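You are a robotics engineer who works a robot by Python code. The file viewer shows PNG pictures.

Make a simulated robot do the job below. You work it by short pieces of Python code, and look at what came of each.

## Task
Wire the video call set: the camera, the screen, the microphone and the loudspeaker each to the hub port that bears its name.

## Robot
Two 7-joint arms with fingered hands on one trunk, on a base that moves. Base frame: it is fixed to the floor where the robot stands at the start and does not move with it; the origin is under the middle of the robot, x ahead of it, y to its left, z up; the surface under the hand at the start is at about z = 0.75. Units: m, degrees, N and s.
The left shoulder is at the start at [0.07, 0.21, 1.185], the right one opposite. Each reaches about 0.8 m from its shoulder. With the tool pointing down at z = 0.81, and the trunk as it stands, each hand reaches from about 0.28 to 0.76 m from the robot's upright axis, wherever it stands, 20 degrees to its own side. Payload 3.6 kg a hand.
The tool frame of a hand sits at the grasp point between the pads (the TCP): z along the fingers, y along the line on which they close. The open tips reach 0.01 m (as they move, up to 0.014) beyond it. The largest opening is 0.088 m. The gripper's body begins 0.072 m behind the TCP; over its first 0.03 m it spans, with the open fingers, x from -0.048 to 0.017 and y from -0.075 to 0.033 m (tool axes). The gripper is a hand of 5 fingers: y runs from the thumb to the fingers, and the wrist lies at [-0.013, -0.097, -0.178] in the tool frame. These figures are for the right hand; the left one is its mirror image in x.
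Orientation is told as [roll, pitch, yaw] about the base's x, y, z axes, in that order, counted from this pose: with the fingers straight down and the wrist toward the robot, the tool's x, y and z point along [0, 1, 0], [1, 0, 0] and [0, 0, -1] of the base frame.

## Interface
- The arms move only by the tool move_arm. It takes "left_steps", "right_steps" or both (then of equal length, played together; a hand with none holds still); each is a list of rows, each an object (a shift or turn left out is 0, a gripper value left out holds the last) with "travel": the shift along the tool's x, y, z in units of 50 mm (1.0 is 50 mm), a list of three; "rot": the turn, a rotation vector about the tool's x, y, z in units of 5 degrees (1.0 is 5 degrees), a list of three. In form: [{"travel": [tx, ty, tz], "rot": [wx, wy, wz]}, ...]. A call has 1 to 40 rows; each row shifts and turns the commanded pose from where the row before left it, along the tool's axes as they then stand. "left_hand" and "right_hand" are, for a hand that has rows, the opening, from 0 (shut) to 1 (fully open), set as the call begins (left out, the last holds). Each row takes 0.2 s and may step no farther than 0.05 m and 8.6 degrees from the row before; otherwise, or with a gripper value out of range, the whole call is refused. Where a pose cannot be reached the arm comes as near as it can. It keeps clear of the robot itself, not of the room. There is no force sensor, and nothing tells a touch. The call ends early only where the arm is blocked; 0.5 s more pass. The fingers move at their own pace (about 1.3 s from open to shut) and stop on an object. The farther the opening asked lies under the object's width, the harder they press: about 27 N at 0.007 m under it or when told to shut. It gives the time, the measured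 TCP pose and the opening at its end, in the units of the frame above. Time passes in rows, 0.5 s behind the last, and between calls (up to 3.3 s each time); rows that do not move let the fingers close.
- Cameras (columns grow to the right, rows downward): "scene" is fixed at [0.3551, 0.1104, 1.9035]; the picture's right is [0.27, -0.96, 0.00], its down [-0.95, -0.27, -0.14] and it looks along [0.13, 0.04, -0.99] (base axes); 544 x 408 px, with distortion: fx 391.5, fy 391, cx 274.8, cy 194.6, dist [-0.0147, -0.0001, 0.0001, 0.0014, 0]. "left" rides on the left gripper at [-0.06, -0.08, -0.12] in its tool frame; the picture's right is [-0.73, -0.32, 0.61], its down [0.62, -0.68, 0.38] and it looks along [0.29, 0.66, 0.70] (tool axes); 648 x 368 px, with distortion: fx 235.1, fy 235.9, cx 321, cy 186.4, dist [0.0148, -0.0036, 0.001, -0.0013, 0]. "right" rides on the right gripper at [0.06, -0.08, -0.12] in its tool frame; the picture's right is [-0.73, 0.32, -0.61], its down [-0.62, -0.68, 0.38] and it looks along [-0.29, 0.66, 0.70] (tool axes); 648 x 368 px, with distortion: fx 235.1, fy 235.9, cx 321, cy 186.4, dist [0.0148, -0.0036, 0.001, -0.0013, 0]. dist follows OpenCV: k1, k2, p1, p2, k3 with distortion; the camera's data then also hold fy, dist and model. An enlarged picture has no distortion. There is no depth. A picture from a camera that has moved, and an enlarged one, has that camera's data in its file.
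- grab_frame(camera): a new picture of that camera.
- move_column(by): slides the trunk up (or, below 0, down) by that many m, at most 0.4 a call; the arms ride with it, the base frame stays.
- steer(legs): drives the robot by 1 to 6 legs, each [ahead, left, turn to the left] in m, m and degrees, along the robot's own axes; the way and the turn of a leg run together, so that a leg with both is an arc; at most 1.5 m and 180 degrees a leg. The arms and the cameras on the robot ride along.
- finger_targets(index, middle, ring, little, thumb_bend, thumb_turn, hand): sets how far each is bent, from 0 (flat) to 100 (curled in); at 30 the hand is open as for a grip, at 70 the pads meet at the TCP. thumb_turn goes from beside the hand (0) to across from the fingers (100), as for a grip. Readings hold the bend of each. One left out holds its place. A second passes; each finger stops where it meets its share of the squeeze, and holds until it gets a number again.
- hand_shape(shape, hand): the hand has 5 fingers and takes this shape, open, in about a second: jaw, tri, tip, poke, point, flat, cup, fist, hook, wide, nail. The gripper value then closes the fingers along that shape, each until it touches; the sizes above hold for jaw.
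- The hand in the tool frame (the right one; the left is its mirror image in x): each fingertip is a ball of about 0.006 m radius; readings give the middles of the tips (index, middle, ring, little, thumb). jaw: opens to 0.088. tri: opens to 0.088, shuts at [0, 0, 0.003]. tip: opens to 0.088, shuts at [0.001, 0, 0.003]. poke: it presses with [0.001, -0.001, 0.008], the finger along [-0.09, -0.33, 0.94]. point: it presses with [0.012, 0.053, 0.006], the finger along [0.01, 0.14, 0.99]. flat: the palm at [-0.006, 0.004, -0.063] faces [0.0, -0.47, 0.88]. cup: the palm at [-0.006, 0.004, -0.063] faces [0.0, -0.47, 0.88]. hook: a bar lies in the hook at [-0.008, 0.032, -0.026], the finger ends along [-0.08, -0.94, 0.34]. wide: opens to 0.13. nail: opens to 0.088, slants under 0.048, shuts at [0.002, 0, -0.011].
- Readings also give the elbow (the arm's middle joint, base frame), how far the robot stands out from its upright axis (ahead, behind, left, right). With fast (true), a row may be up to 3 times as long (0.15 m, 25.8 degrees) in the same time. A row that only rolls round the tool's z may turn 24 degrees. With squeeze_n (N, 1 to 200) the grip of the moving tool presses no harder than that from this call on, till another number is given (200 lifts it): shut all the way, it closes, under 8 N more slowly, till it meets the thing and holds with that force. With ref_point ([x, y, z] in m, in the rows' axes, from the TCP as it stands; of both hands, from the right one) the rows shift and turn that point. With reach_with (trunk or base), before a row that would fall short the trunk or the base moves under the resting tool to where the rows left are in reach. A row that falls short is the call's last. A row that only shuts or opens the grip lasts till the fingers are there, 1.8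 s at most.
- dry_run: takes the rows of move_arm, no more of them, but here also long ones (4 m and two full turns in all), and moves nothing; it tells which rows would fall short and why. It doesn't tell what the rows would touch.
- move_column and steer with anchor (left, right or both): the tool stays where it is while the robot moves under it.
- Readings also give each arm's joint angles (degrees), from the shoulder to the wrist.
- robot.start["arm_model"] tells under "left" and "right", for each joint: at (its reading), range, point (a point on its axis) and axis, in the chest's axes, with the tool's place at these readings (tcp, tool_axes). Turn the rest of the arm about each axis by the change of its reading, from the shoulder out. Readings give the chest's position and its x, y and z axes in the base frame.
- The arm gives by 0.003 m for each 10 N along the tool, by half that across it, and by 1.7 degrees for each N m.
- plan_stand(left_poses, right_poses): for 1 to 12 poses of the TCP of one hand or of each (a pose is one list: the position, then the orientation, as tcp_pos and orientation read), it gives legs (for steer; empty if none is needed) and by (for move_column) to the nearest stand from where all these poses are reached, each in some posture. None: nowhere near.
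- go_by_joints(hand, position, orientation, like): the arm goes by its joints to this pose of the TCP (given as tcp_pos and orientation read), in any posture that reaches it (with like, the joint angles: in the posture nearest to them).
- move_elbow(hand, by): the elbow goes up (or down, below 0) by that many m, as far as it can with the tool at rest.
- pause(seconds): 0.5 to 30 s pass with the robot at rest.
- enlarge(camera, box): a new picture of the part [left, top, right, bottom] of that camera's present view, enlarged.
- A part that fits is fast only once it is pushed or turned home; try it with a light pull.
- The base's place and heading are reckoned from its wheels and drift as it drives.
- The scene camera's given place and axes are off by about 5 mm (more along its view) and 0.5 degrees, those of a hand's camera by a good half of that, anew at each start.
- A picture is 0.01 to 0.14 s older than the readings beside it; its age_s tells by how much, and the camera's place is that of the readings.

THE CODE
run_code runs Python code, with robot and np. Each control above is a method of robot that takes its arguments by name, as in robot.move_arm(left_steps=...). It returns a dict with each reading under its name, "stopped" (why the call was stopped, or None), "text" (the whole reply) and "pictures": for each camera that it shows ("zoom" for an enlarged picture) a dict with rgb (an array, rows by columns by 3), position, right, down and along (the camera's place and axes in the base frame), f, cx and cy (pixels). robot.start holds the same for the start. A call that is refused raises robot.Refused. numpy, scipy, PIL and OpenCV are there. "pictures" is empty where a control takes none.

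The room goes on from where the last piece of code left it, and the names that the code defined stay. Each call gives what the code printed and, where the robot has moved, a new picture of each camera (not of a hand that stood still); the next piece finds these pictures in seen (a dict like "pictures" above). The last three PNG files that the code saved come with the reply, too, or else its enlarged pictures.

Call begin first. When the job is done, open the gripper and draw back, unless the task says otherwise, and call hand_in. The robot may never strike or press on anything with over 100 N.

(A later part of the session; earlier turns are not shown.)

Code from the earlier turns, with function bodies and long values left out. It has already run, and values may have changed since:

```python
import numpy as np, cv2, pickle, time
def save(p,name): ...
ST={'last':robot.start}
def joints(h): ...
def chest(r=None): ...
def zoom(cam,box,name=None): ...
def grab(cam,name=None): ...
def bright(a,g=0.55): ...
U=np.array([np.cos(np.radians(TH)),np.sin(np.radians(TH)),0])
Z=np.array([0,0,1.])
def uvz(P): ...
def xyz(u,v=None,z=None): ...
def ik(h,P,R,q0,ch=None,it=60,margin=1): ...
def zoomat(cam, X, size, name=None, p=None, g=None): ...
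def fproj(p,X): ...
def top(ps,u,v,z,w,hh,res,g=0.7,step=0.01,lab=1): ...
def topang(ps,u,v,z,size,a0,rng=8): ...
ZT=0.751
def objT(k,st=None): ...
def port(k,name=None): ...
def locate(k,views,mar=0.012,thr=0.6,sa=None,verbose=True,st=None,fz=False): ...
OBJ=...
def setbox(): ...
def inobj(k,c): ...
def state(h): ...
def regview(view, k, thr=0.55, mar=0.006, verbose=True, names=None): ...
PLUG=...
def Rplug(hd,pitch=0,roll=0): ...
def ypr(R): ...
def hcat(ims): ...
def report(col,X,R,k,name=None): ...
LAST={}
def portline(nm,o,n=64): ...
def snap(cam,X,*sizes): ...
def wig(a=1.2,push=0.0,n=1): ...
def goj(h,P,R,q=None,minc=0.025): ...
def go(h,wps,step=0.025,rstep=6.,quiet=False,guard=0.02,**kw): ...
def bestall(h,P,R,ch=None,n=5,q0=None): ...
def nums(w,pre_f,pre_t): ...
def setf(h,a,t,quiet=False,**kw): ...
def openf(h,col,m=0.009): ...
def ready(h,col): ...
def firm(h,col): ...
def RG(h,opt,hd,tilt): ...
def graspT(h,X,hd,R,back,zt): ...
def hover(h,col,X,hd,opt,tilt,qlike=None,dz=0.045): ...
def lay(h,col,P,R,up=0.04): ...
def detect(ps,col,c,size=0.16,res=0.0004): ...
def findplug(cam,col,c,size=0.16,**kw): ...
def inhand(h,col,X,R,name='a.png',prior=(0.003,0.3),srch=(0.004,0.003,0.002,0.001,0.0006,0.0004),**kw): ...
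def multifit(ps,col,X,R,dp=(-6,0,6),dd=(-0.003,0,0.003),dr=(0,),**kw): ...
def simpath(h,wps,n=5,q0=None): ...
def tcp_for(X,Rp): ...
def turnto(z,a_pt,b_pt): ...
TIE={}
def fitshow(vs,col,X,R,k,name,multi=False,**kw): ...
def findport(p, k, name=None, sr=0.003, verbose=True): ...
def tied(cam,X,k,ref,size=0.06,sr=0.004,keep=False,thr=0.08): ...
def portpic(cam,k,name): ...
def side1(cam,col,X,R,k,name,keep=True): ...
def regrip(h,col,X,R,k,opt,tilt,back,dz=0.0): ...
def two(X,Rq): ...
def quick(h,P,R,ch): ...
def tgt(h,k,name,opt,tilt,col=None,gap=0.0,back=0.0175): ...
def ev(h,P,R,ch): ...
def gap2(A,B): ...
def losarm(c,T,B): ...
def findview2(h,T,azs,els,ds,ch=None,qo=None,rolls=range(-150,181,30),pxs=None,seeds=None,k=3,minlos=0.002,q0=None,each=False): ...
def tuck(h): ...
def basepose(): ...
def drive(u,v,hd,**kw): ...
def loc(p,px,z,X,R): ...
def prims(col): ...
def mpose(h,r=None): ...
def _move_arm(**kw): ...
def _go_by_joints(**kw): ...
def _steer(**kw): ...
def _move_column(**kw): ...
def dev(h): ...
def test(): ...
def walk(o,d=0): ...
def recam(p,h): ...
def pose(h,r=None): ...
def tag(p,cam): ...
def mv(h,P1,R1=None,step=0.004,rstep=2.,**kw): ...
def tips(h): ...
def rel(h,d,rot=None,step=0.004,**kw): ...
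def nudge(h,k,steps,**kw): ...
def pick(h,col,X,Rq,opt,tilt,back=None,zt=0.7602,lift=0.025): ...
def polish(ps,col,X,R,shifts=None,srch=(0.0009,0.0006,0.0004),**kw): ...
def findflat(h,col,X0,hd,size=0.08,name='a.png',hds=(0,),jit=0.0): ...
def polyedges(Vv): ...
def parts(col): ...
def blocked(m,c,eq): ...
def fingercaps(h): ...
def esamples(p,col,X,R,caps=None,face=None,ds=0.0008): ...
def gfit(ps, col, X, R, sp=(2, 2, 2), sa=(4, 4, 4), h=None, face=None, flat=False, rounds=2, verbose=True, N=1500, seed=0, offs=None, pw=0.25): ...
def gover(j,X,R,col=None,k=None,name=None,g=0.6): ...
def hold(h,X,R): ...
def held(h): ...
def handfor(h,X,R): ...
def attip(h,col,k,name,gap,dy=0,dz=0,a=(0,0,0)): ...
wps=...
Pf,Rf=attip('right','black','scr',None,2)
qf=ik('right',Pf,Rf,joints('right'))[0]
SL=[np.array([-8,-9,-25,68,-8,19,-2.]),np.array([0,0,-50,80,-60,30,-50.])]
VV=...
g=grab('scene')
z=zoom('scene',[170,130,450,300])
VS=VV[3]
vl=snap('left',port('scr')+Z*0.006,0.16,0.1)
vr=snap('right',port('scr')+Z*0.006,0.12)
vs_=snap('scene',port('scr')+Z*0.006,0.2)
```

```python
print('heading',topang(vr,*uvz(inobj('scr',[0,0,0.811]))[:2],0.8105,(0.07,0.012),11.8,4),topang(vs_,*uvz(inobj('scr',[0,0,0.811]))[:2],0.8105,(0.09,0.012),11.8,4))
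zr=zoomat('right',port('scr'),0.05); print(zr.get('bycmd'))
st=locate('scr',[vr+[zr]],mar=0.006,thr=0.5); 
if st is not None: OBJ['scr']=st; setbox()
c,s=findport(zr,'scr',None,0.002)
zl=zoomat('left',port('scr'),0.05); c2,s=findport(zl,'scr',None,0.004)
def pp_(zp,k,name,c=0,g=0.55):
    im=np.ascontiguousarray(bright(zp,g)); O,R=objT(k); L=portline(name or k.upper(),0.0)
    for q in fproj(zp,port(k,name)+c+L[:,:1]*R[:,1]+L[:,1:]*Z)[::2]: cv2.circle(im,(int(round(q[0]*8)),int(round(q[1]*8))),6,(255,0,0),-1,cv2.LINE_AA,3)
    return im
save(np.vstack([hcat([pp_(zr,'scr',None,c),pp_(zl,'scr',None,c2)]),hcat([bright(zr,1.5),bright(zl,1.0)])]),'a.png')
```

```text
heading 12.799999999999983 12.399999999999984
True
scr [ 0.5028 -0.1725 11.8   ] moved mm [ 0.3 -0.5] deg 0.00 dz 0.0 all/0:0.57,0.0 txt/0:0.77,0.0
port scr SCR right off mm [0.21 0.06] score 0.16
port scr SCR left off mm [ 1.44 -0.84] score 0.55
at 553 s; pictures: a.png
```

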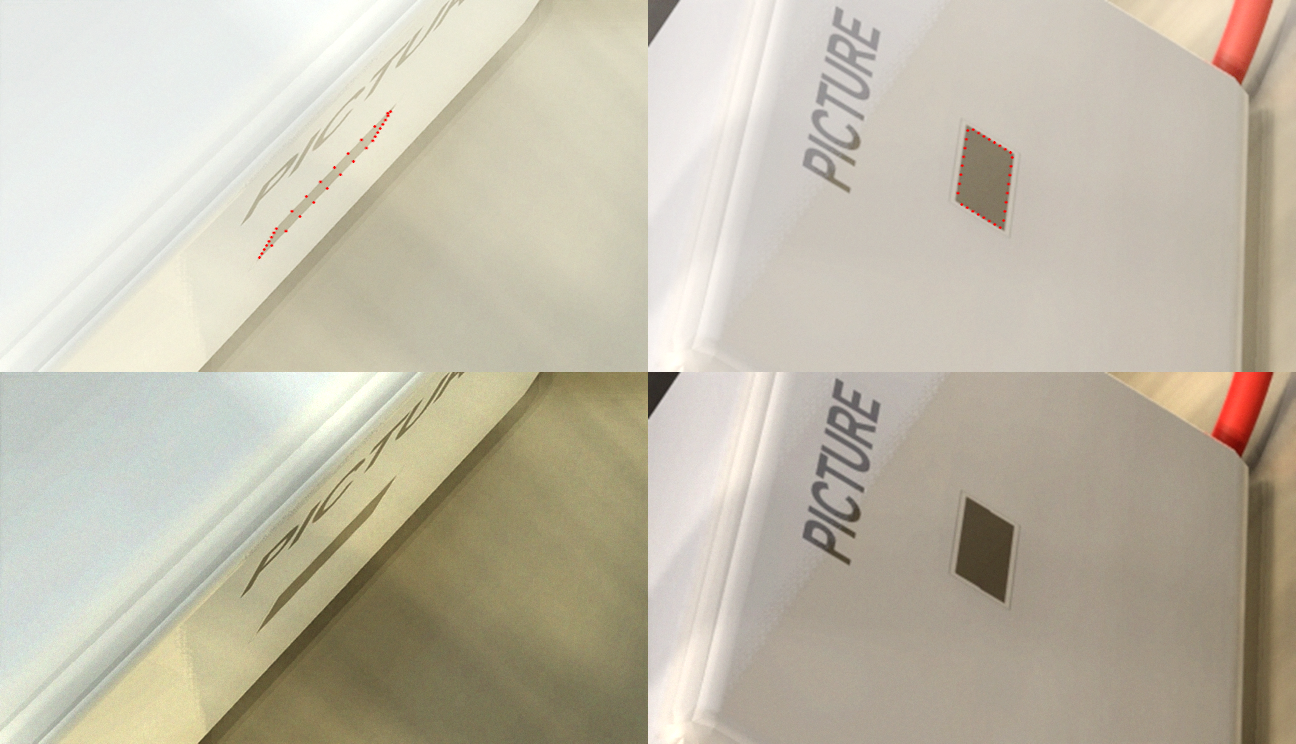

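```python
OBJ['scr'][2]=12.6; OBJ['scr'][:2]+=uvz(c)[:2]; setbox()
src='''
def meas(h,col,k,name,o=None,sp=(1.5,1.5,1.5),sa=(4,3,3),keep=False,own=True,ownoff=0.15,size=0.075,X=None,R=None,sr=0.004,ref=None,g=0.6,sethold=True):
    o=o or ('left' if h=='right' else 'right')
    if X is None: X,R=held(h)
    O,Ro=objT(k); ps=[tied(o,X+R[:,0]*0.002,k,ref or name,size=size,sr=sr,keep=keep)]; offs=[1e-3]
    if own: ps.append(zoomat(h,X-R[:,0]*0.008,0.07)); offs.append(ownoff)
    X,R=gfit(ps,col,X,R,sp,sa,h=h,face=(port(k,name),Ro[:,0]),offs=offs,N=1000); report(col,X,R,k,name); LAST['ps']=ps
    if sethold: hold(h,X,R)
    save(np.vstack([hcat([gover(j,X,R,col,k,name,g) for j in range(len(ps))]),hcat([bright(p,g) for p in ps])]),'a.png')
    return X,R
'''
open('lib30.py','w').write(src); exec(src)
go('right',[attip('right','black','scr',None,14,0,0,(0,0,0))],step=0.008,rstep=2)
X,R=meas('right','black','scr',None); print(dev('right'))
```

```text
right at uvz [ 0.4614 -0.1807  0.7921] err mm [0. 0. 0.] q [-25.  12.  -3.  90. -38. -71. 110.] (0.074, 'screen')
port scr SCR left off mm [ 0.8  -0.97] score 0.39
gfit 315 [98, 239] [ 0.4808 -0.1773  0.7855] [11.6  0.5  2.7] moved [0.6 0.3 1. ] [ 2.7 -0.5 -1. ] offs [ 0.  0. -0.  0.]
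TIP (in,left,up) mm [-13.41   0.09   1.03] FRONT [-22.31   0.25   0.95] ypr [-1.   0.5  2.7]
in tool [19.2  0.2  7.7]
(array([ 0.3, -0. , -0.4]), array([-0.18, -0.05, -0.2 ]))
at 555 s; pictures: scene, right, a.png
```

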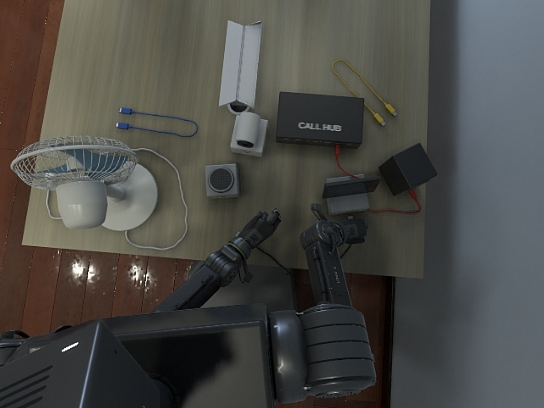

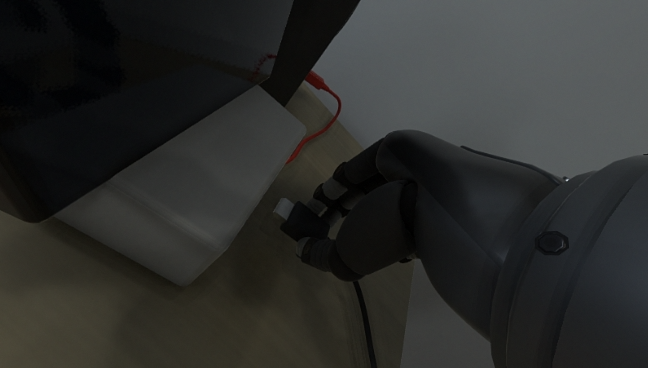

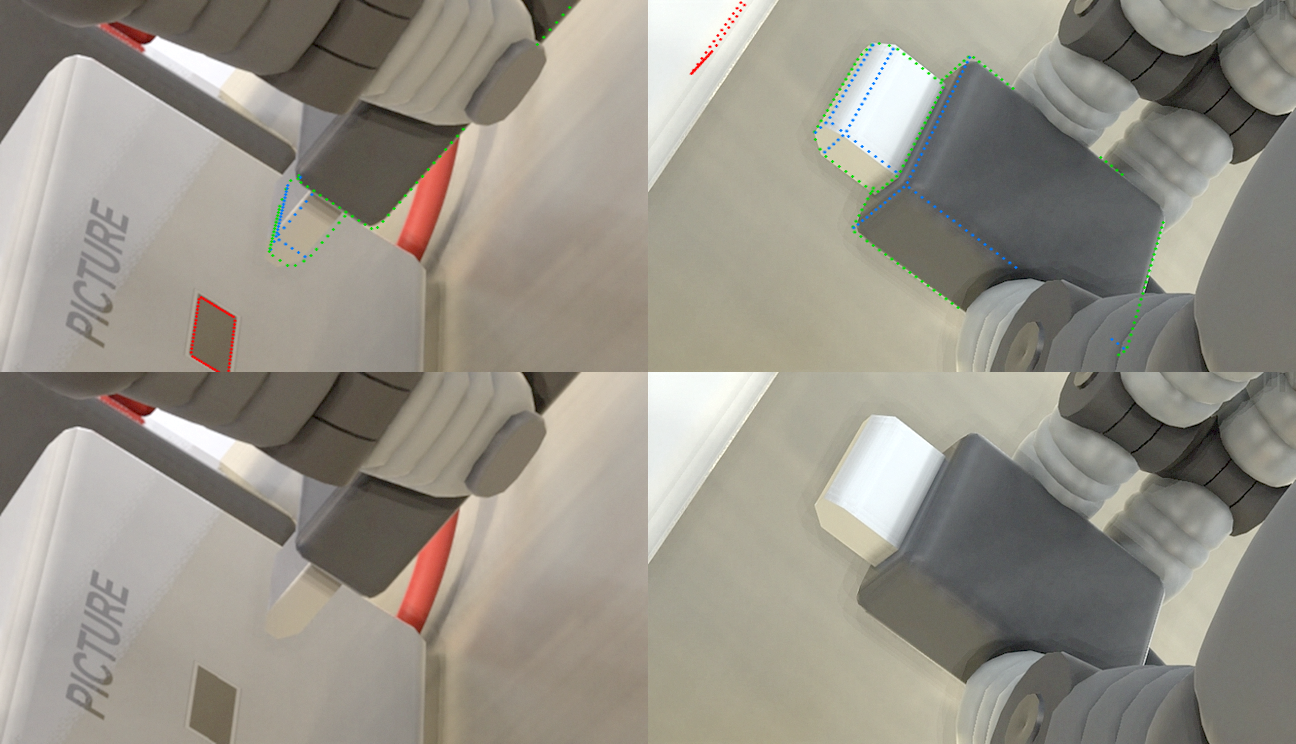

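```python
go('right',[attip('right','black','scr',None,2.5,0,0,(0,0,0))],step=0.004,rstep=2)
X,R=meas('right','black','scr',None,keep=True,sp=(1,1,1),sa=(3,2,2)); print(dev('right')); state('right')
```

```text
right at uvz [ 0.4722 -0.1786  0.7912] err mm [-0. -0.  0.] q [-23.  11.  -5.  88. -41. -71. 111.] (0.067, 'screen')
gfit 281 [88, 242] [ 0.4908 -0.1752  0.7851] [15.   2.4 -0.1] moved [-0.7  0.1  0.6] [-0.1 -2.4  2.4] offs [-0.  -0.  -0.3  0.2]
TIP (in,left,up) mm [-3.17  0.49  1.  ] FRONT [-12.06   0.12   0.62] ypr [ 2.4  2.4 -0.1]
in tool [18.6  0.1  7. ]
(array([-0.6, -0.5, -1.1]), array([ 0.06, -0.14, -0.09]))
right uvz [ 0.4722 -0.1786  0.7912] ori [  2.4 -10.1 -64.6] w 0.0141 q [-23.  11.  -5.  88. -41. -71. 111.] clear (0.013, 'screenbase') arm (0.067, 'screen') chest z 1.389
at 556 s; pictures: scene, right, a.png
```

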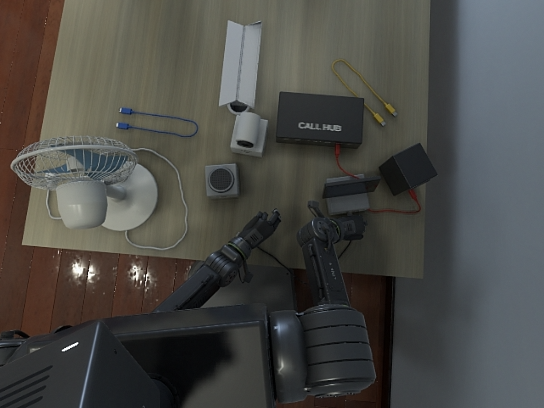

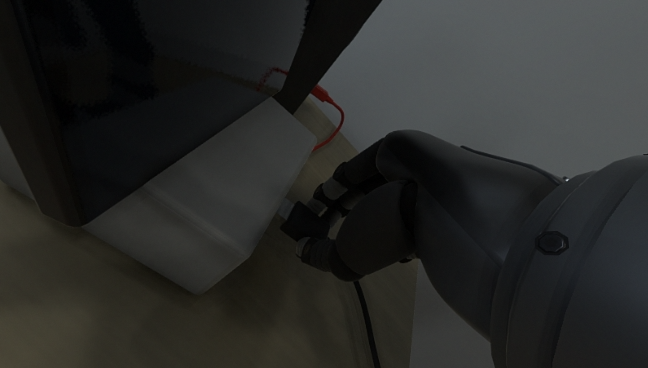

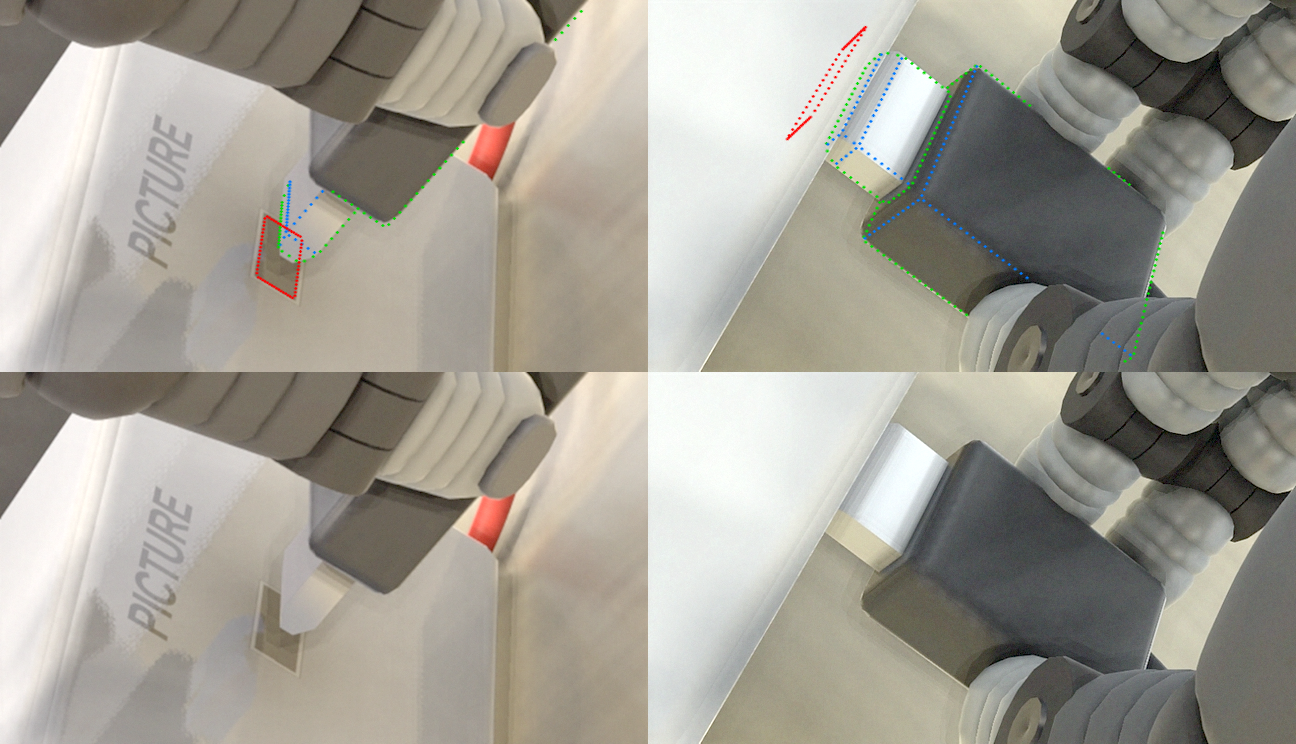

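```python
def peek(h,col,k,name,size=0.06,X=None,ms=(),g=0.6):
    o='left' if h=='right' else 'right'; X=port(k,name)-objT(k)[1][:,0]*0.006 if X is None else X
    z=zoomat(o,X,size); z=dict(z); z.update(TIE[o]); im=pp_(z,k,name,0,g); LAST['peek']=z
    return im
ims=[]
nudge('right','scr',[(0,-0.25,-0.45,0,1.0,-0.7),(1.5,0,0),(1.2,0,0)]); ims.append(peek('right','black','scr',None))
nudge('right','scr',[(1,0,0)]*4); ims.append(peek('right','black','scr',None))
save(hcat(ims),'a.png')
```

```text
nudge [ 2.7  -0.25 -0.45] lag [-1.4 -0.8  0.9] [ 0.2 -0.2  0.2] [[5.5, 13.6, 4.7], [-9.1, 14.4, 6.0], [0.2, -14.3, 1.7]]
nudge [4 0 0] lag [-1.5 -0.4  0.6] [0.3 0.  0.1] [[5.5, 13.6, 4.7], [-9.1, 14.4, 6.0], [-1.7, -14.0, 2.1]]
at 558 s; pictures: scene, right, a.png
```

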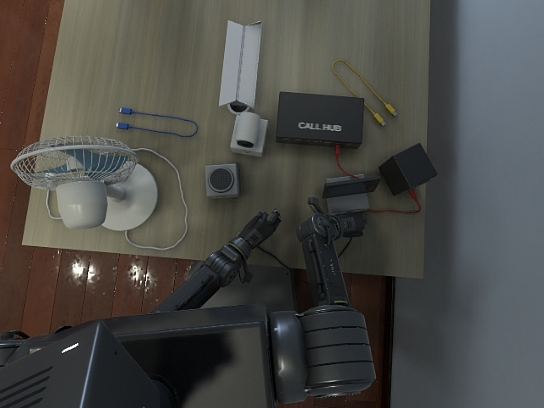

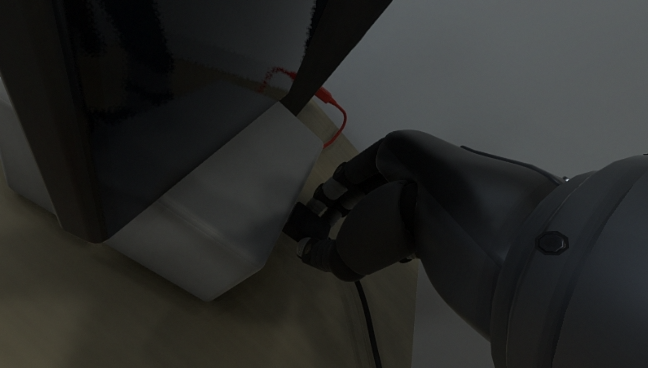

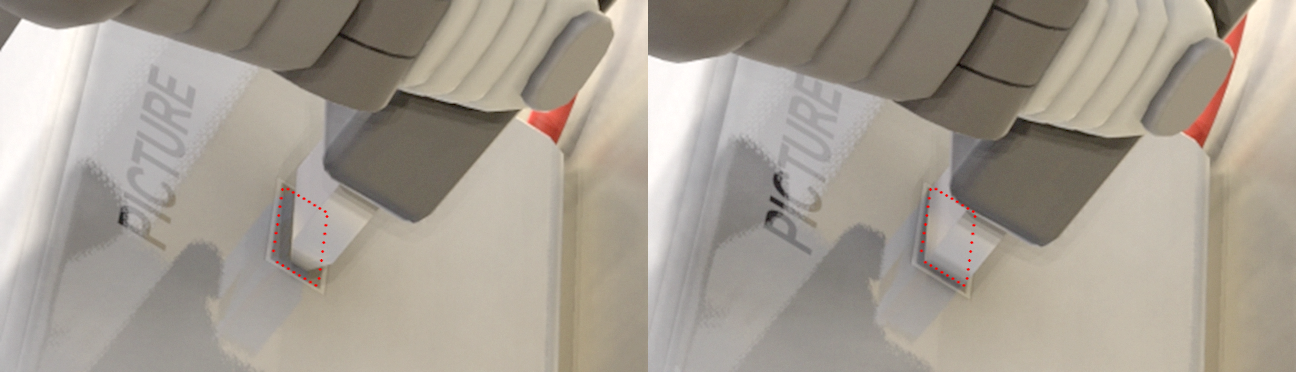

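```python
ims=[]
nudge('right','scr',[(0.75,0,0)]*4); ims.append(peek('right','black','scr',None))
nudge('right','scr',[(0.75,0,0)]*4); ims.append(peek('right','black','scr',None))
save(hcat(ims),'a.png')
```

```text
nudge [3. 0. 0.] lag [-1.9 -1.2  0.7] [0.3 0.  0.1] [[5.5, 13.6, 4.7], [-9.5, 14.6, 6.2], [-1.6, -14.0, 1.7]]
nudge [3. 0. 0.] lag [-4.  -0.2  0.1] [ 0.3  0.1 -0. ] [[5.5, 13.6, 4.7], [-9.5, 14.6, 6.2], [-1.6, -14.0, 1.7]]
at 560 s; pictures: scene, a.png
```

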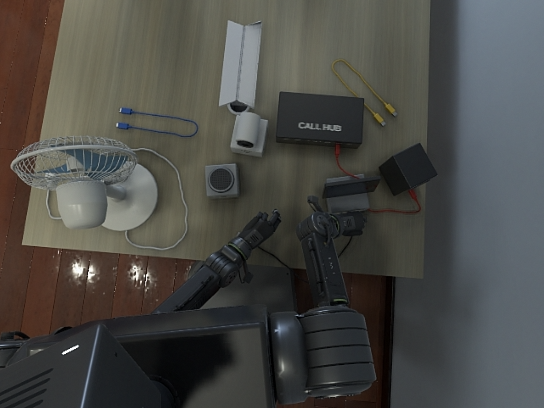

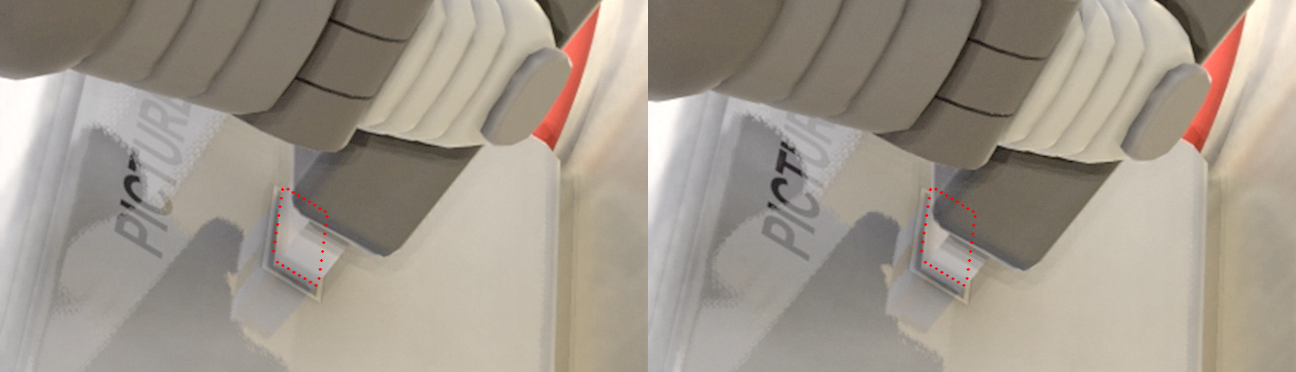

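```python
ims=[]
nudge('right','scr',wig(0.6,2.0,1)); ims.append(peek('right','black','scr',None))
nudge('right','scr',wig(0.6,2.0,1)); ims.append(peek('right','black','scr',None))
zr=zoomat('right',held('right')[0]-U*0.01,0.09); zl=zoomat('left',port('scr')+Z*0.05,0.28)
save(np.vstack([hcat(ims),hcat([bright(zr),bright(zl)])]),'a.png')
```

```text
nudge [2. 0. 0.] lag [-5.  -0.7  0.4] [ 0.3  0.1 -0. ] [[5.9, 14.3, 5.0], [-9.5, 14.6, 6.2], [-2.7, -12.6, 1.6]]
nudge [2. 0. 0.] lag [-3.7  0.1 -0.1] [ 0.2  0.1 -0.1] [[5.9, 14.3, 5.0], [-9.5, 14.6, 6.2], [-2.7, -12.6, 1.6]]
at 564 s; pictures: scene, right, a.png
```

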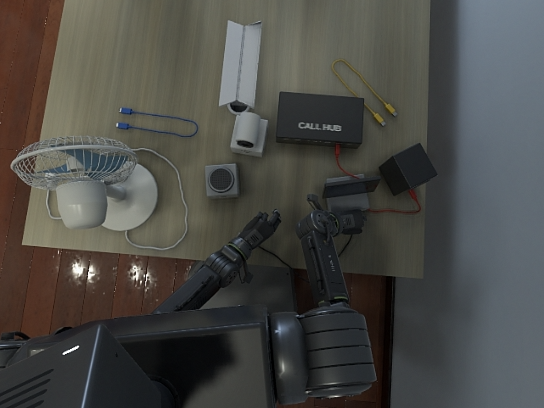

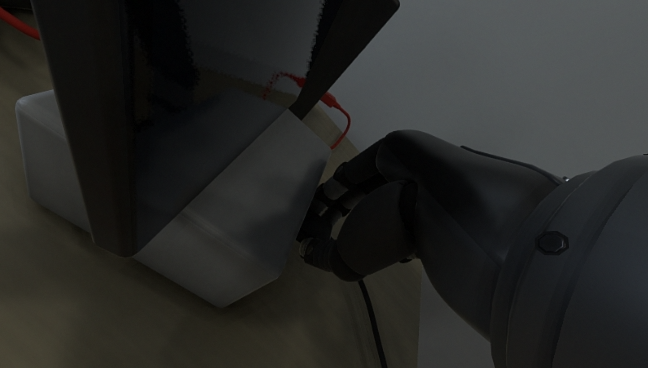

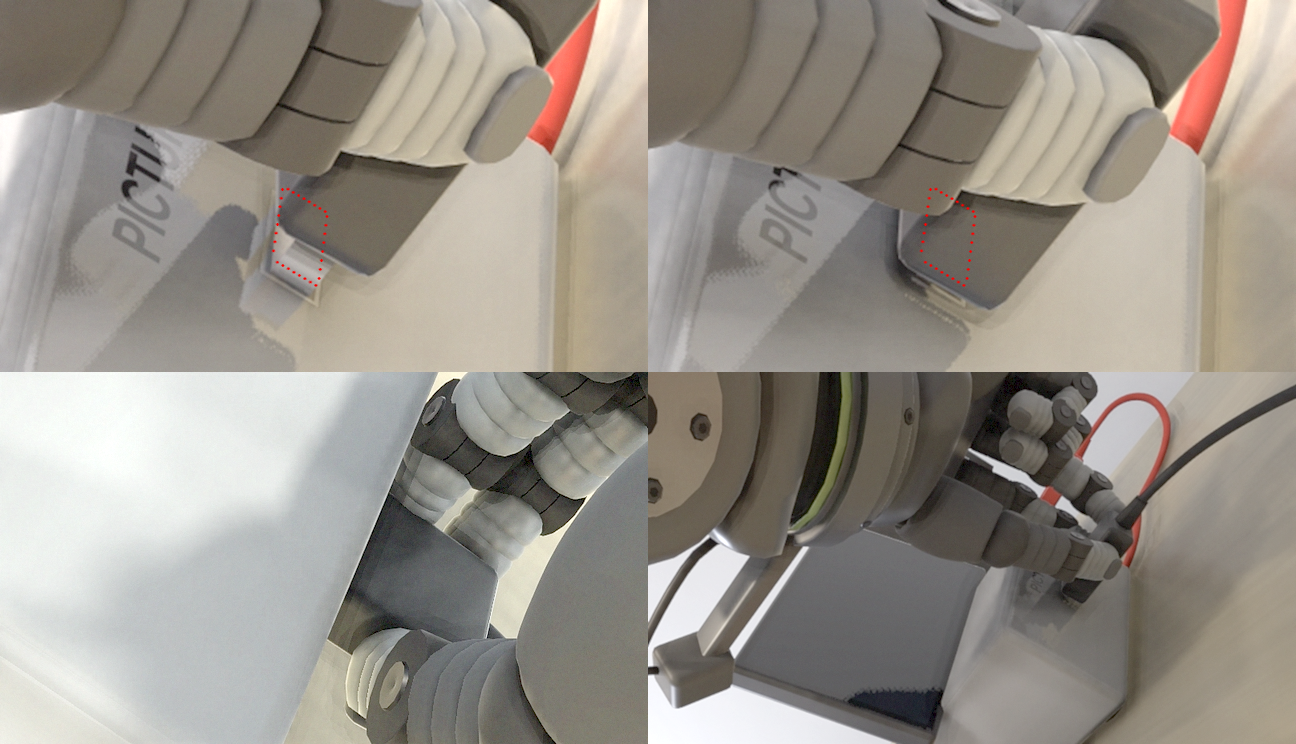

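```python
ims=[]
nudge('right','scr',wig(0.5,1.5,1)); ims.append(peek('right','black','scr',None,0.04,X=port('scr')))
nudge('right','scr',[(-1,0,0)]*5); ims.append(peek('right','black','scr',None,0.04,X=port('scr')))
nudge('right','scr',[(-0.5,0,0)]*3); ims.append(peek('right','black','scr',None,0.04,X=port('scr')))
save(hcat([i[:,130:560] for i in ims]),'a.png')
```

```text
nudge [1.5 0.  0. ] lag [-4.3  0.6 -0.6] [0.2 0.  0. ] [[5.9, 14.3, 5.0], [-9.5, 14.6, 6.2], [-2.7, -12.5, 0.8]]
nudge [-5  0  0] lag [-0.2 -0.3  0.2] [ 0.1 -0.1  0.1] [[6.3, 15.5, 5.0], [-9.5, 14.6, 6.2], [-0.5, -13.8, 1.8]]
nudge [-1.5  0.   0. ] lag [ 0.3  0.8 -0.1] [ 0.2 -0.1  0.2] [[6.3, 15.5, 5.0], [-9.5, 14.6, 6.2], [-0.5, -13.8, 1.8]]
at 568 s; pictures: scene, a.png
```

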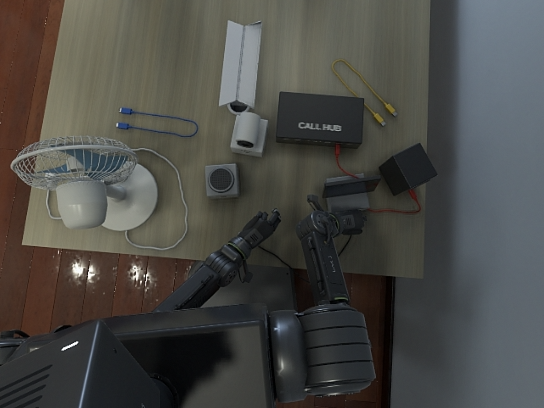

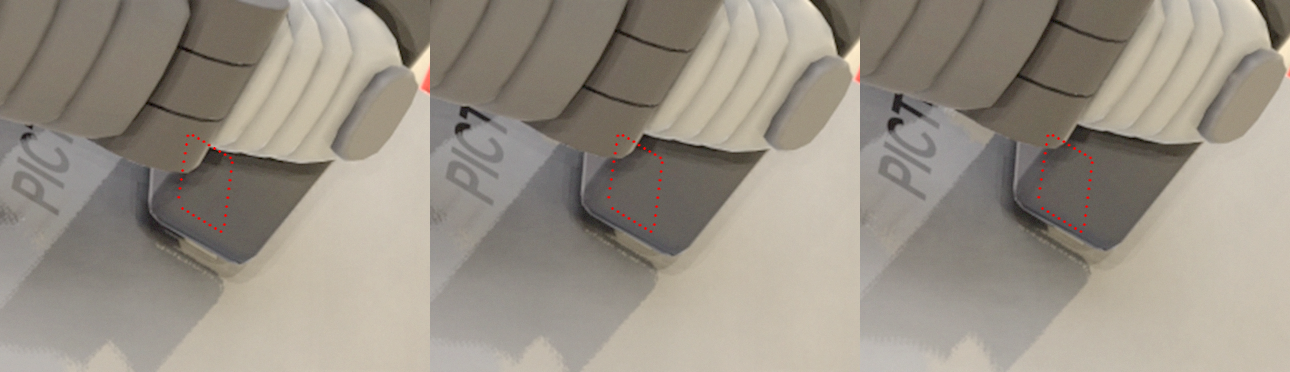

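```python
nudge('right','scr',[(0.5,0,0)]*3); openf('right','black',0.007)
nudge('right','scr',[(-3,0,5),(-8,0,10),(-10,0,10),(-15,0,10),(-15,0,0)])
v=snap('left',port('scr')+Z*0.006,0.16,0.08); vr=snap('right',port('scr')+Z*0.006,0.12,0.07)
st=locate('scr',[vr],mar=0.006,thr=0.5); st=locate('scr',[v],mar=0.006,thr=0.5)
zl=zoomat('left',port('scr')-U*0.008,0.06); zr=zoomat('right',port('scr')-U*0.012,0.06)
save(hcat([bright(zl),bright(zr)]),'a.png')
```

```text
nudge [1.5 0.  0. ] lag [-1.   1.1 -0.1] [ 0.1 -0.1  0.1] [[6.3, 15.5, 5.0], [-9.5, 14.6, 6.2], [-0.5, -13.8, 1.8]]
nudge [-51   0  35] lag [-1.5  1.5  1.9] [ 0.2 -0.2  0.1] [[5.0, 23.6, 3.0], [-8.4, 23.8, 4.0], [-2.2, -23.3, 2.8]]
scr [ 0.5031 -0.174  12.6   ] moved mm [ 0.5 -1.3] deg 0.00 dz -0.0 txt/0:0.80,0.0
scr [ 0.5001 -0.168  12.6   ] moved mm [-2.4  4.6] deg 0.00 dz -0.0 all/0:0.55,0.0 txt/0:0.97,0.0
at 571 s; pictures: scene, right, a.png
```

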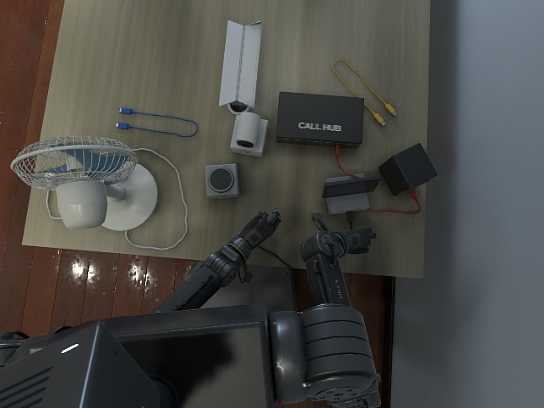

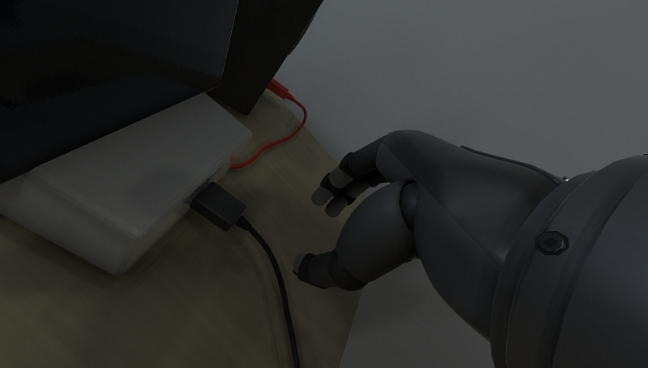

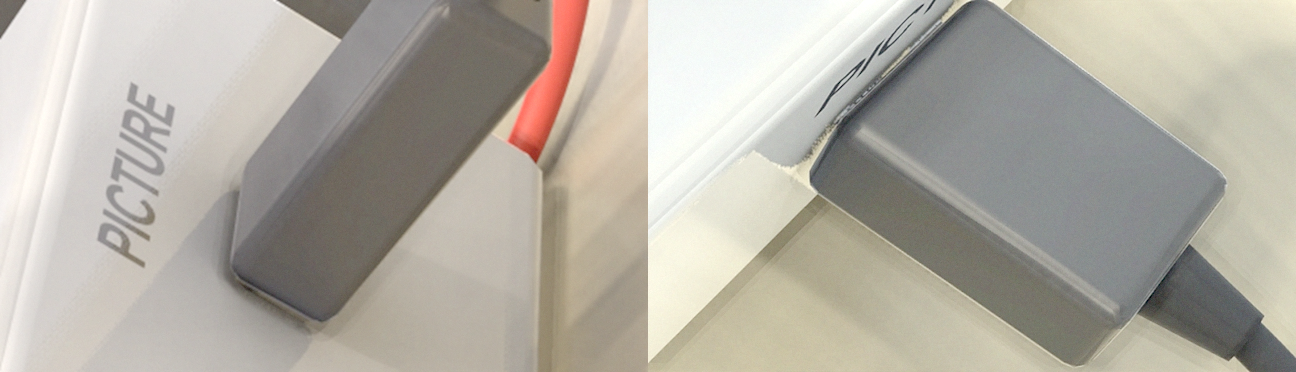

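```python
vl_=regview([v[0],v[1],v[2],zl],'scr',names=['txt']); vr_=regview([vr[0],vr[1],vr[2],zr],'scr',names=['txt'])
O,Ro=objT('scr'); ps=[vl_[3],vr_[3]]
Xs,Rs=gfit(ps,'black',port('scr')-Ro[:,0]*0.0005,Ro,(1,0.5,0.5),(2,2,2),face=(port('scr'),Ro[:,0]),offs=[0.1,0.1],N=800); report('black',Xs,Rs,'scr')
zg=zoomat('right',port('scr')+Z*0.003,0.025)
save(np.vstack([hcat([gover(j,Xs,Rs) for j in range(2)]),hcat([bright(zg,0.7),bright(zg,0.4)])]),'a.png')
```

```text
reg left before 1.2 txt:0.00
reg right before 1.2 txt:0.00
gfit 411 [153, 192] [ 0.5022 -0.1728  0.785 ] [12.  -0.3 -1.9] moved [ 0.1 -0.1  0.5] [-1.9  0.3 -0.6] offs [ 0.   0.1  0.1 -0.1]
TIP (in,left,up) mm [ 8.48 -0.17  0.41] FRONT [-0.41 -0.08  0.45] ypr [-0.6 -0.3 -1.9]
at 571 s; pictures: a.png
```

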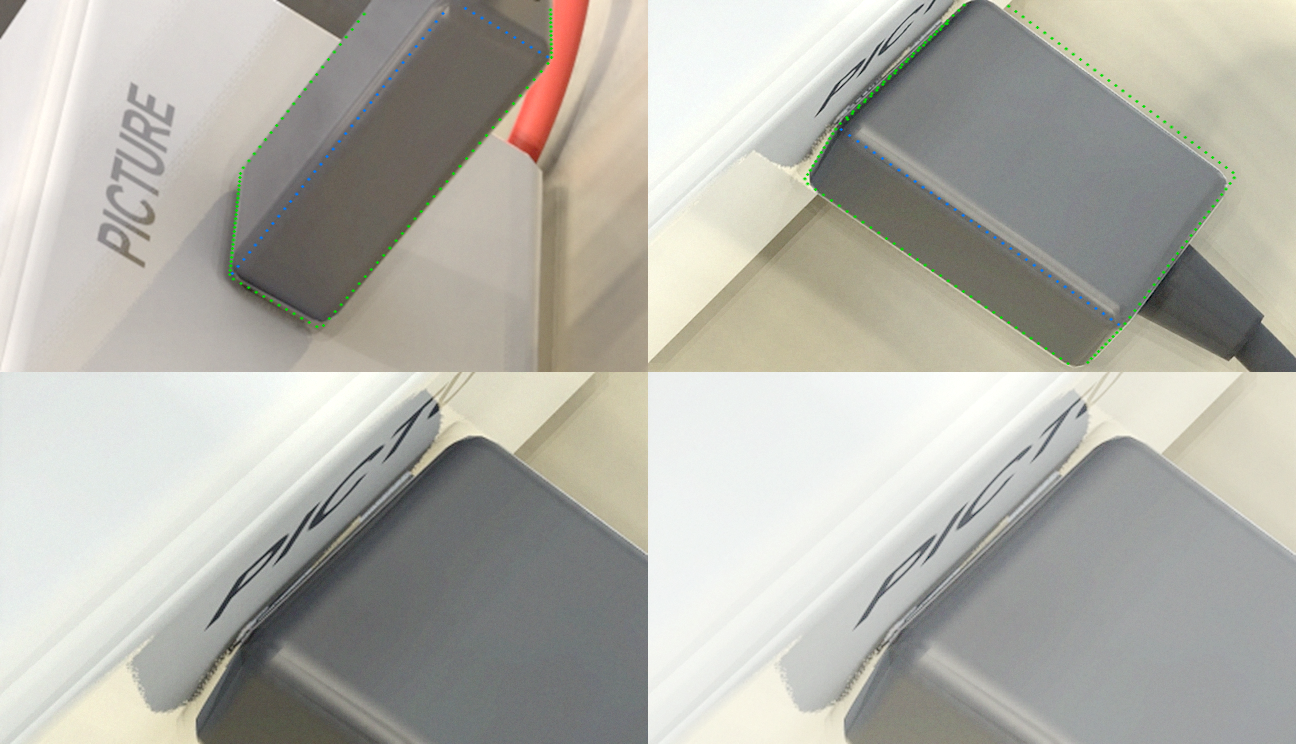

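```python
OBJ['scr'][:2]=[0.5028,-0.1732]; setbox()
rel('left',Z*0.04,step=0.02); tuck('left')
v=snap('scene',xyz(0.42,0.05,0.757),0.45,0.2)
b=detect(v[:2],'black',xyz(0.41,0.13,0.757),0.16)
X2,R2=gfit([zoomat('scene',b[0][0],0.12)],'black',b[0][0],Rplug(b[0][1]),(3,3,1),(1,1,8),flat=True,N=600,rounds=1)
save(hcat([top(v[:2],0.45,-0.0,0.757,0.6,0.4,0.001,step=0.05),gover(0,X2,R2)]),'a.png')
```

```text
left rel [ 0.  0. 40.] -> [0.462  0.0539 0.8699] dev (array([ 0.5,  0.7, -0.6]), array([ 0.02, -0.07, -0.05]))
left goj legs 2 (-0.056, 'body') uvz [0.1615 0.4933 0.8328] q [-56.  13.  11. 115.   5. -55.   9.] dq 1 (0.081, 'body')
blobs [([0.41, 0.137], 65)]
gfit 288 [246] [0.4102 0.1377 0.7565] [65.2 -0.   0. ] moved [ 0.5  0.  -0. ] [0. 0. 0.] offs
at 575 s; pictures: scene, left, a.png
```

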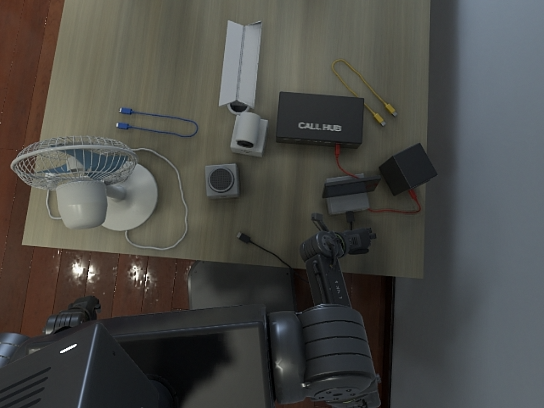

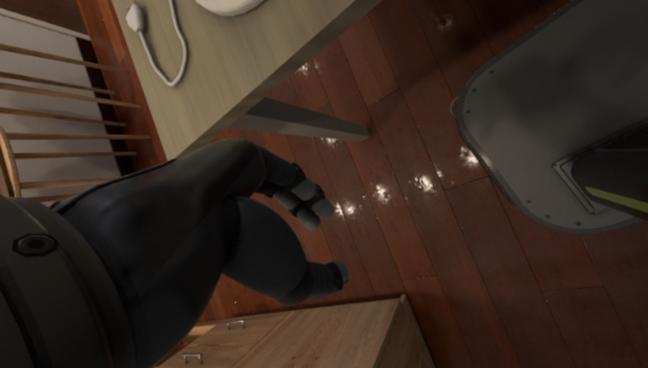

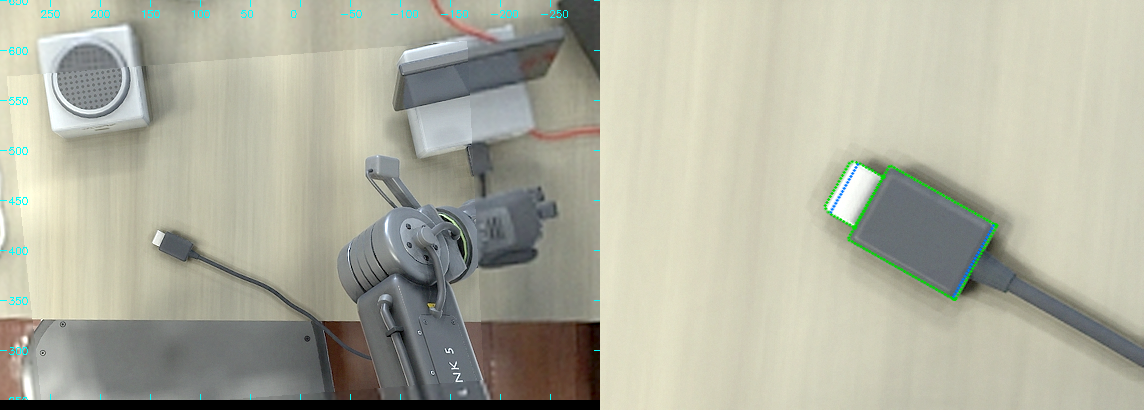

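```python
src='''
def flatfit(h,col,X,R,sp=2.5,sa=4,size=0.075):
    X=np.r_[X[:2],ZT+PLUG[col]['h']/2]; z=zoomat(h,X-R[:,0]*0.01,size)
    X,R=gfit([z],col,X,Rplug(ypr(R)[0]),(sp,sp,1),(1,1,sa),flat=True,N=500,h=h if h!='scene' else None); return X,R,gover(0,X,R)
def heldfit(h,col,X,R,sp=(2,2,2),sa=(8,5,4)):
    z=zoomat(h,X-R[:,0]*0.009,0.07); X,R=gfit([z],col,X,R,sp,sa,h=h,N=1000); hold(h,X,R); return X,R,gover(0,X,R)
'''
open('lib31.py','w').write(src); exec(src)
hover('right','black',X2,65.2,'A',8,dz=0.045)
X2,R2,i0=flatfit('right','black',X2,R2)
X,R=pick('right','black',X2,R2,'A',8,back=0.016,zt=0.7608)
X,R,i1=heldfit('right','black',X-Z*0.002,Rplug(ypr(R)[0],0,4))
save(hcat([i0,i1]),'a.png')
```

```text
right goj legs 1 (-0.094, 'body') uvz [0.4025 0.1209 0.807 ] q [-28.   5. -36.  96. -54. -58.  95.] dq 2 (-0.088, 'body')
gfit 282 [280] [0.4108 0.1382 0.7565] [64.3  0.  -0. ] moved [ 0.7 -0.3  0. ] [-0.  -0.  -0.9] offs 
down (array([0.3, 0.9, 1.1]), array([-0.09,  0.04, -0.1 ])) [[5.0, 23.6, 3.0], [-8.9, 25.5, 3.0], [-2.2, -23.3, 2.8]]
fing 59.7 62.0 [59.0, 62.0, 100.0, 100.0, 64.0, 100.0] [[5.1, 18.4, 2.7], [-9.0, 15.4, 3.0], [-0.3, -15.0, 3.3]]
fing 66.7 65.1 [59.0, 62.0, 100.0, 100.0, 63.0, 100.0] [[5.9, 13.5, 6.1], [-9.4, 13.6, 4.8], [-0.3, -15.0, 3.3]]
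(array([-0.1,  0.1,  2.8]), array([-0.31, -0.18,  0.  ]))
right rel [ 0.  0. 25.] -> [0.4037 0.1234 0.7858] dev (array([ 1. ,  0.6, -0.1]), array([-0. ,  0. , -0.1]))
[[6.4, 11.0, 5.7], [-9.2, 11.4, 4.8], [-1.5, -17.9, 2.8]]
gfit 203 [224] [0.4082 0.1373 0.7746] [63.8 -3.4  3.6] moved [-2.   1.7 -5.1] [-0.4  3.3 -0.7] offs 
in tool [12.8 -2.  13.1]
at 584 s; pictures: scene, right, a.png
```

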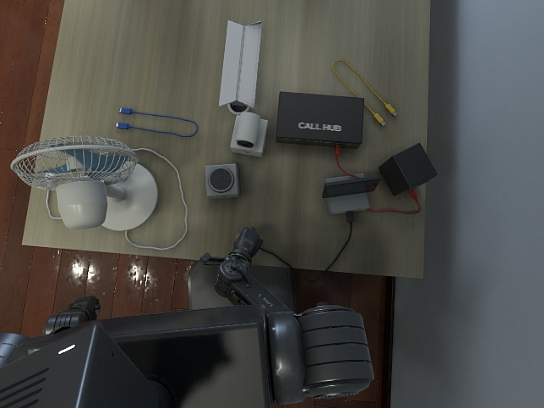

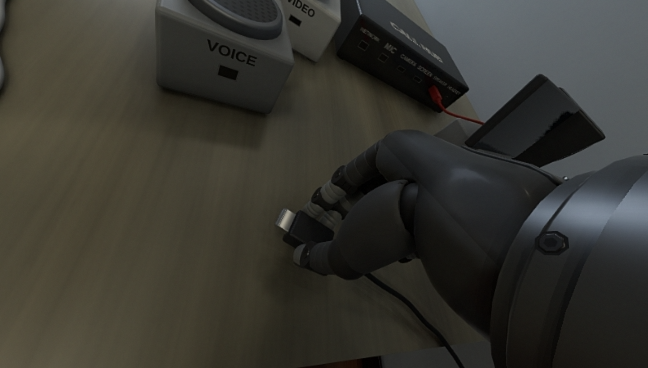

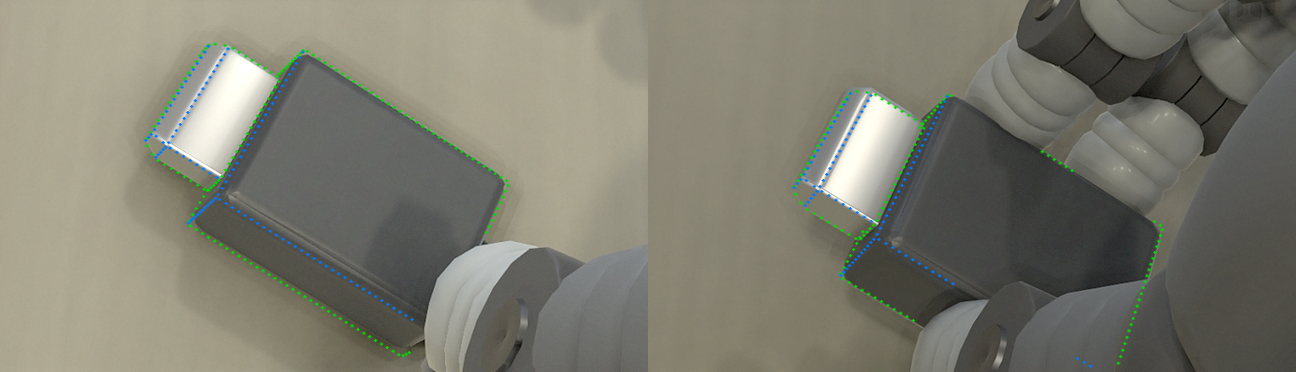

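```python
def padmid(h):
    T=np.array(ST['last'][h+'_fingertips']); return ((T[0,1]+T[1,1])/2+T[4,1])/2
z=LAST['pp'][0]; P,Rh=pose('right'); print(padmid('right'))
ims=[]
for x0 in ([0.016,padmid('right'),0.009],[0.018,padmid('right'),0.006]):
    X,R=gfit([z],'black',P+Rh@np.array(x0),Rplug(64.3,0,5),(2.5,0.4,2.5),(6,5,4),h='right',N=1000); print((Rh.T@(X-P)*1000).round(1)); ims.append(gover(0,X,R))
save(np.vstack([hcat(ims),hcat([bright(z,0.6),bright(z,0.35)])]),'a.png')
```

```text
-0.0033499999999999997
gfit 221 [225] [0.4074 0.1381 0.7763] [64.4 -1.8  4. ] moved [-2.2 -0.6 -2.7] [-1.   1.8 -0. ] offs 
[13.4 -3.  11.4]
gfit 219 [222] [0.4072 0.1382 0.7768] [65.5  0.4  3.7] moved [-3.8 -0.6 -5.6] [-1.3 -0.3  1.2] offs 
[13.5 -3.2 11. ]
at 584 s; pictures: a.png
```

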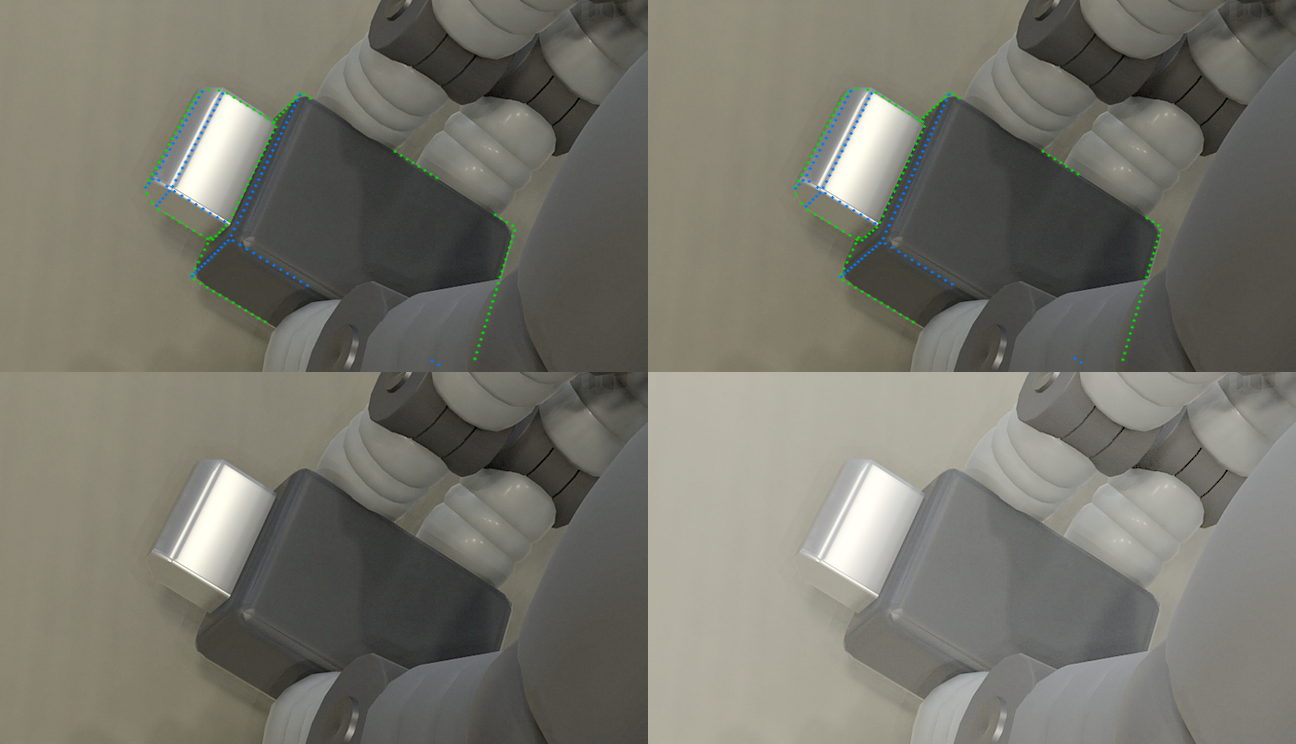

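```python
hold('right',X,R)
wps=[handfor('right',xyz(0.45,0.10,0.80),Rplug(50,0,4)),handfor('right',xyz(0.53,0.02,0.80),Rplug(20,0,4)),attip('right','black','hub','SCR',50,52,8,(0,0,4))]
q=simpath('right',wps); simpath('right',[attip('right','black','hub','SCR',20,0,0),attip('right','black','hub','SCR',-9,0,0)],q0=q)
print(ev('right',*attip('right','black','hub','SCR',-9),chest()))
go('right',wps); state('right'); print(dev('right'),tips('right'))
vr=snap('right',inobj('hub',[0.01,0,0.80]),0.25,0.12)
save(hcat([bright(vr[1]),bright(vr[2])]),'a.png')
```

```text
in tool [13.5 -3.2 11. ]
[0.443 0.087 0.809] [-22.   5. -34.  95. -48. -69. 103.] m12 (0.083, 'mic') err 0.0000
[0.517 0.012 0.809] [-13.  -0. -18.  88. -43. -79. 111.] m2 (0.065, 'screen') err 0.0000
[ 0.625 -0.039  0.802] [ 10.  -3.  -4.  62. -41. -80. 118.] m1 (0.025, 'screen') err 0.0000
[ 0.654 -0.09   0.794] [ 17.  -0.   0.  49. -44. -74. 119.] m7 (0.01, 'screen') err 0.0001
[ 0.683 -0.09   0.794] [ 26.   0.  -0.  36. -44. -70. 122.] m11 (-0.005, 'hub') err 0.0002
(16.09208187685844, 0.052, array([ 27.2674,  -6.9079,  23.9124,  35.9352, -66.0016, -63.7026, 117.2371]))
right at uvz [ 0.6246 -0.0387  0.8016] err mm [-0. -0.  0.] q [ 10.  -2.  -5.  62. -39. -80. 119.] (0.05, 'cambarrel')
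right uvz [ 0.6246 -0.0387  0.8016] ori [  7.6   0.3 -80.1] w 0.0141 q [ 10.  -2.  -5.  62. -39. -80. 119.] clear (0.029, 'screen') arm (0.05, 'cambarrel') chest z 1.389
(array([ 0.9,  0.2, -0. ]), array([0.2 , 0.19, 0.09])) [[5.9, 15.3, 6.4], [-9.9, 15.2, 5.8], [-0.4, -13.2, 0.8]]
at 590 s; pictures: scene, right, a.png
```

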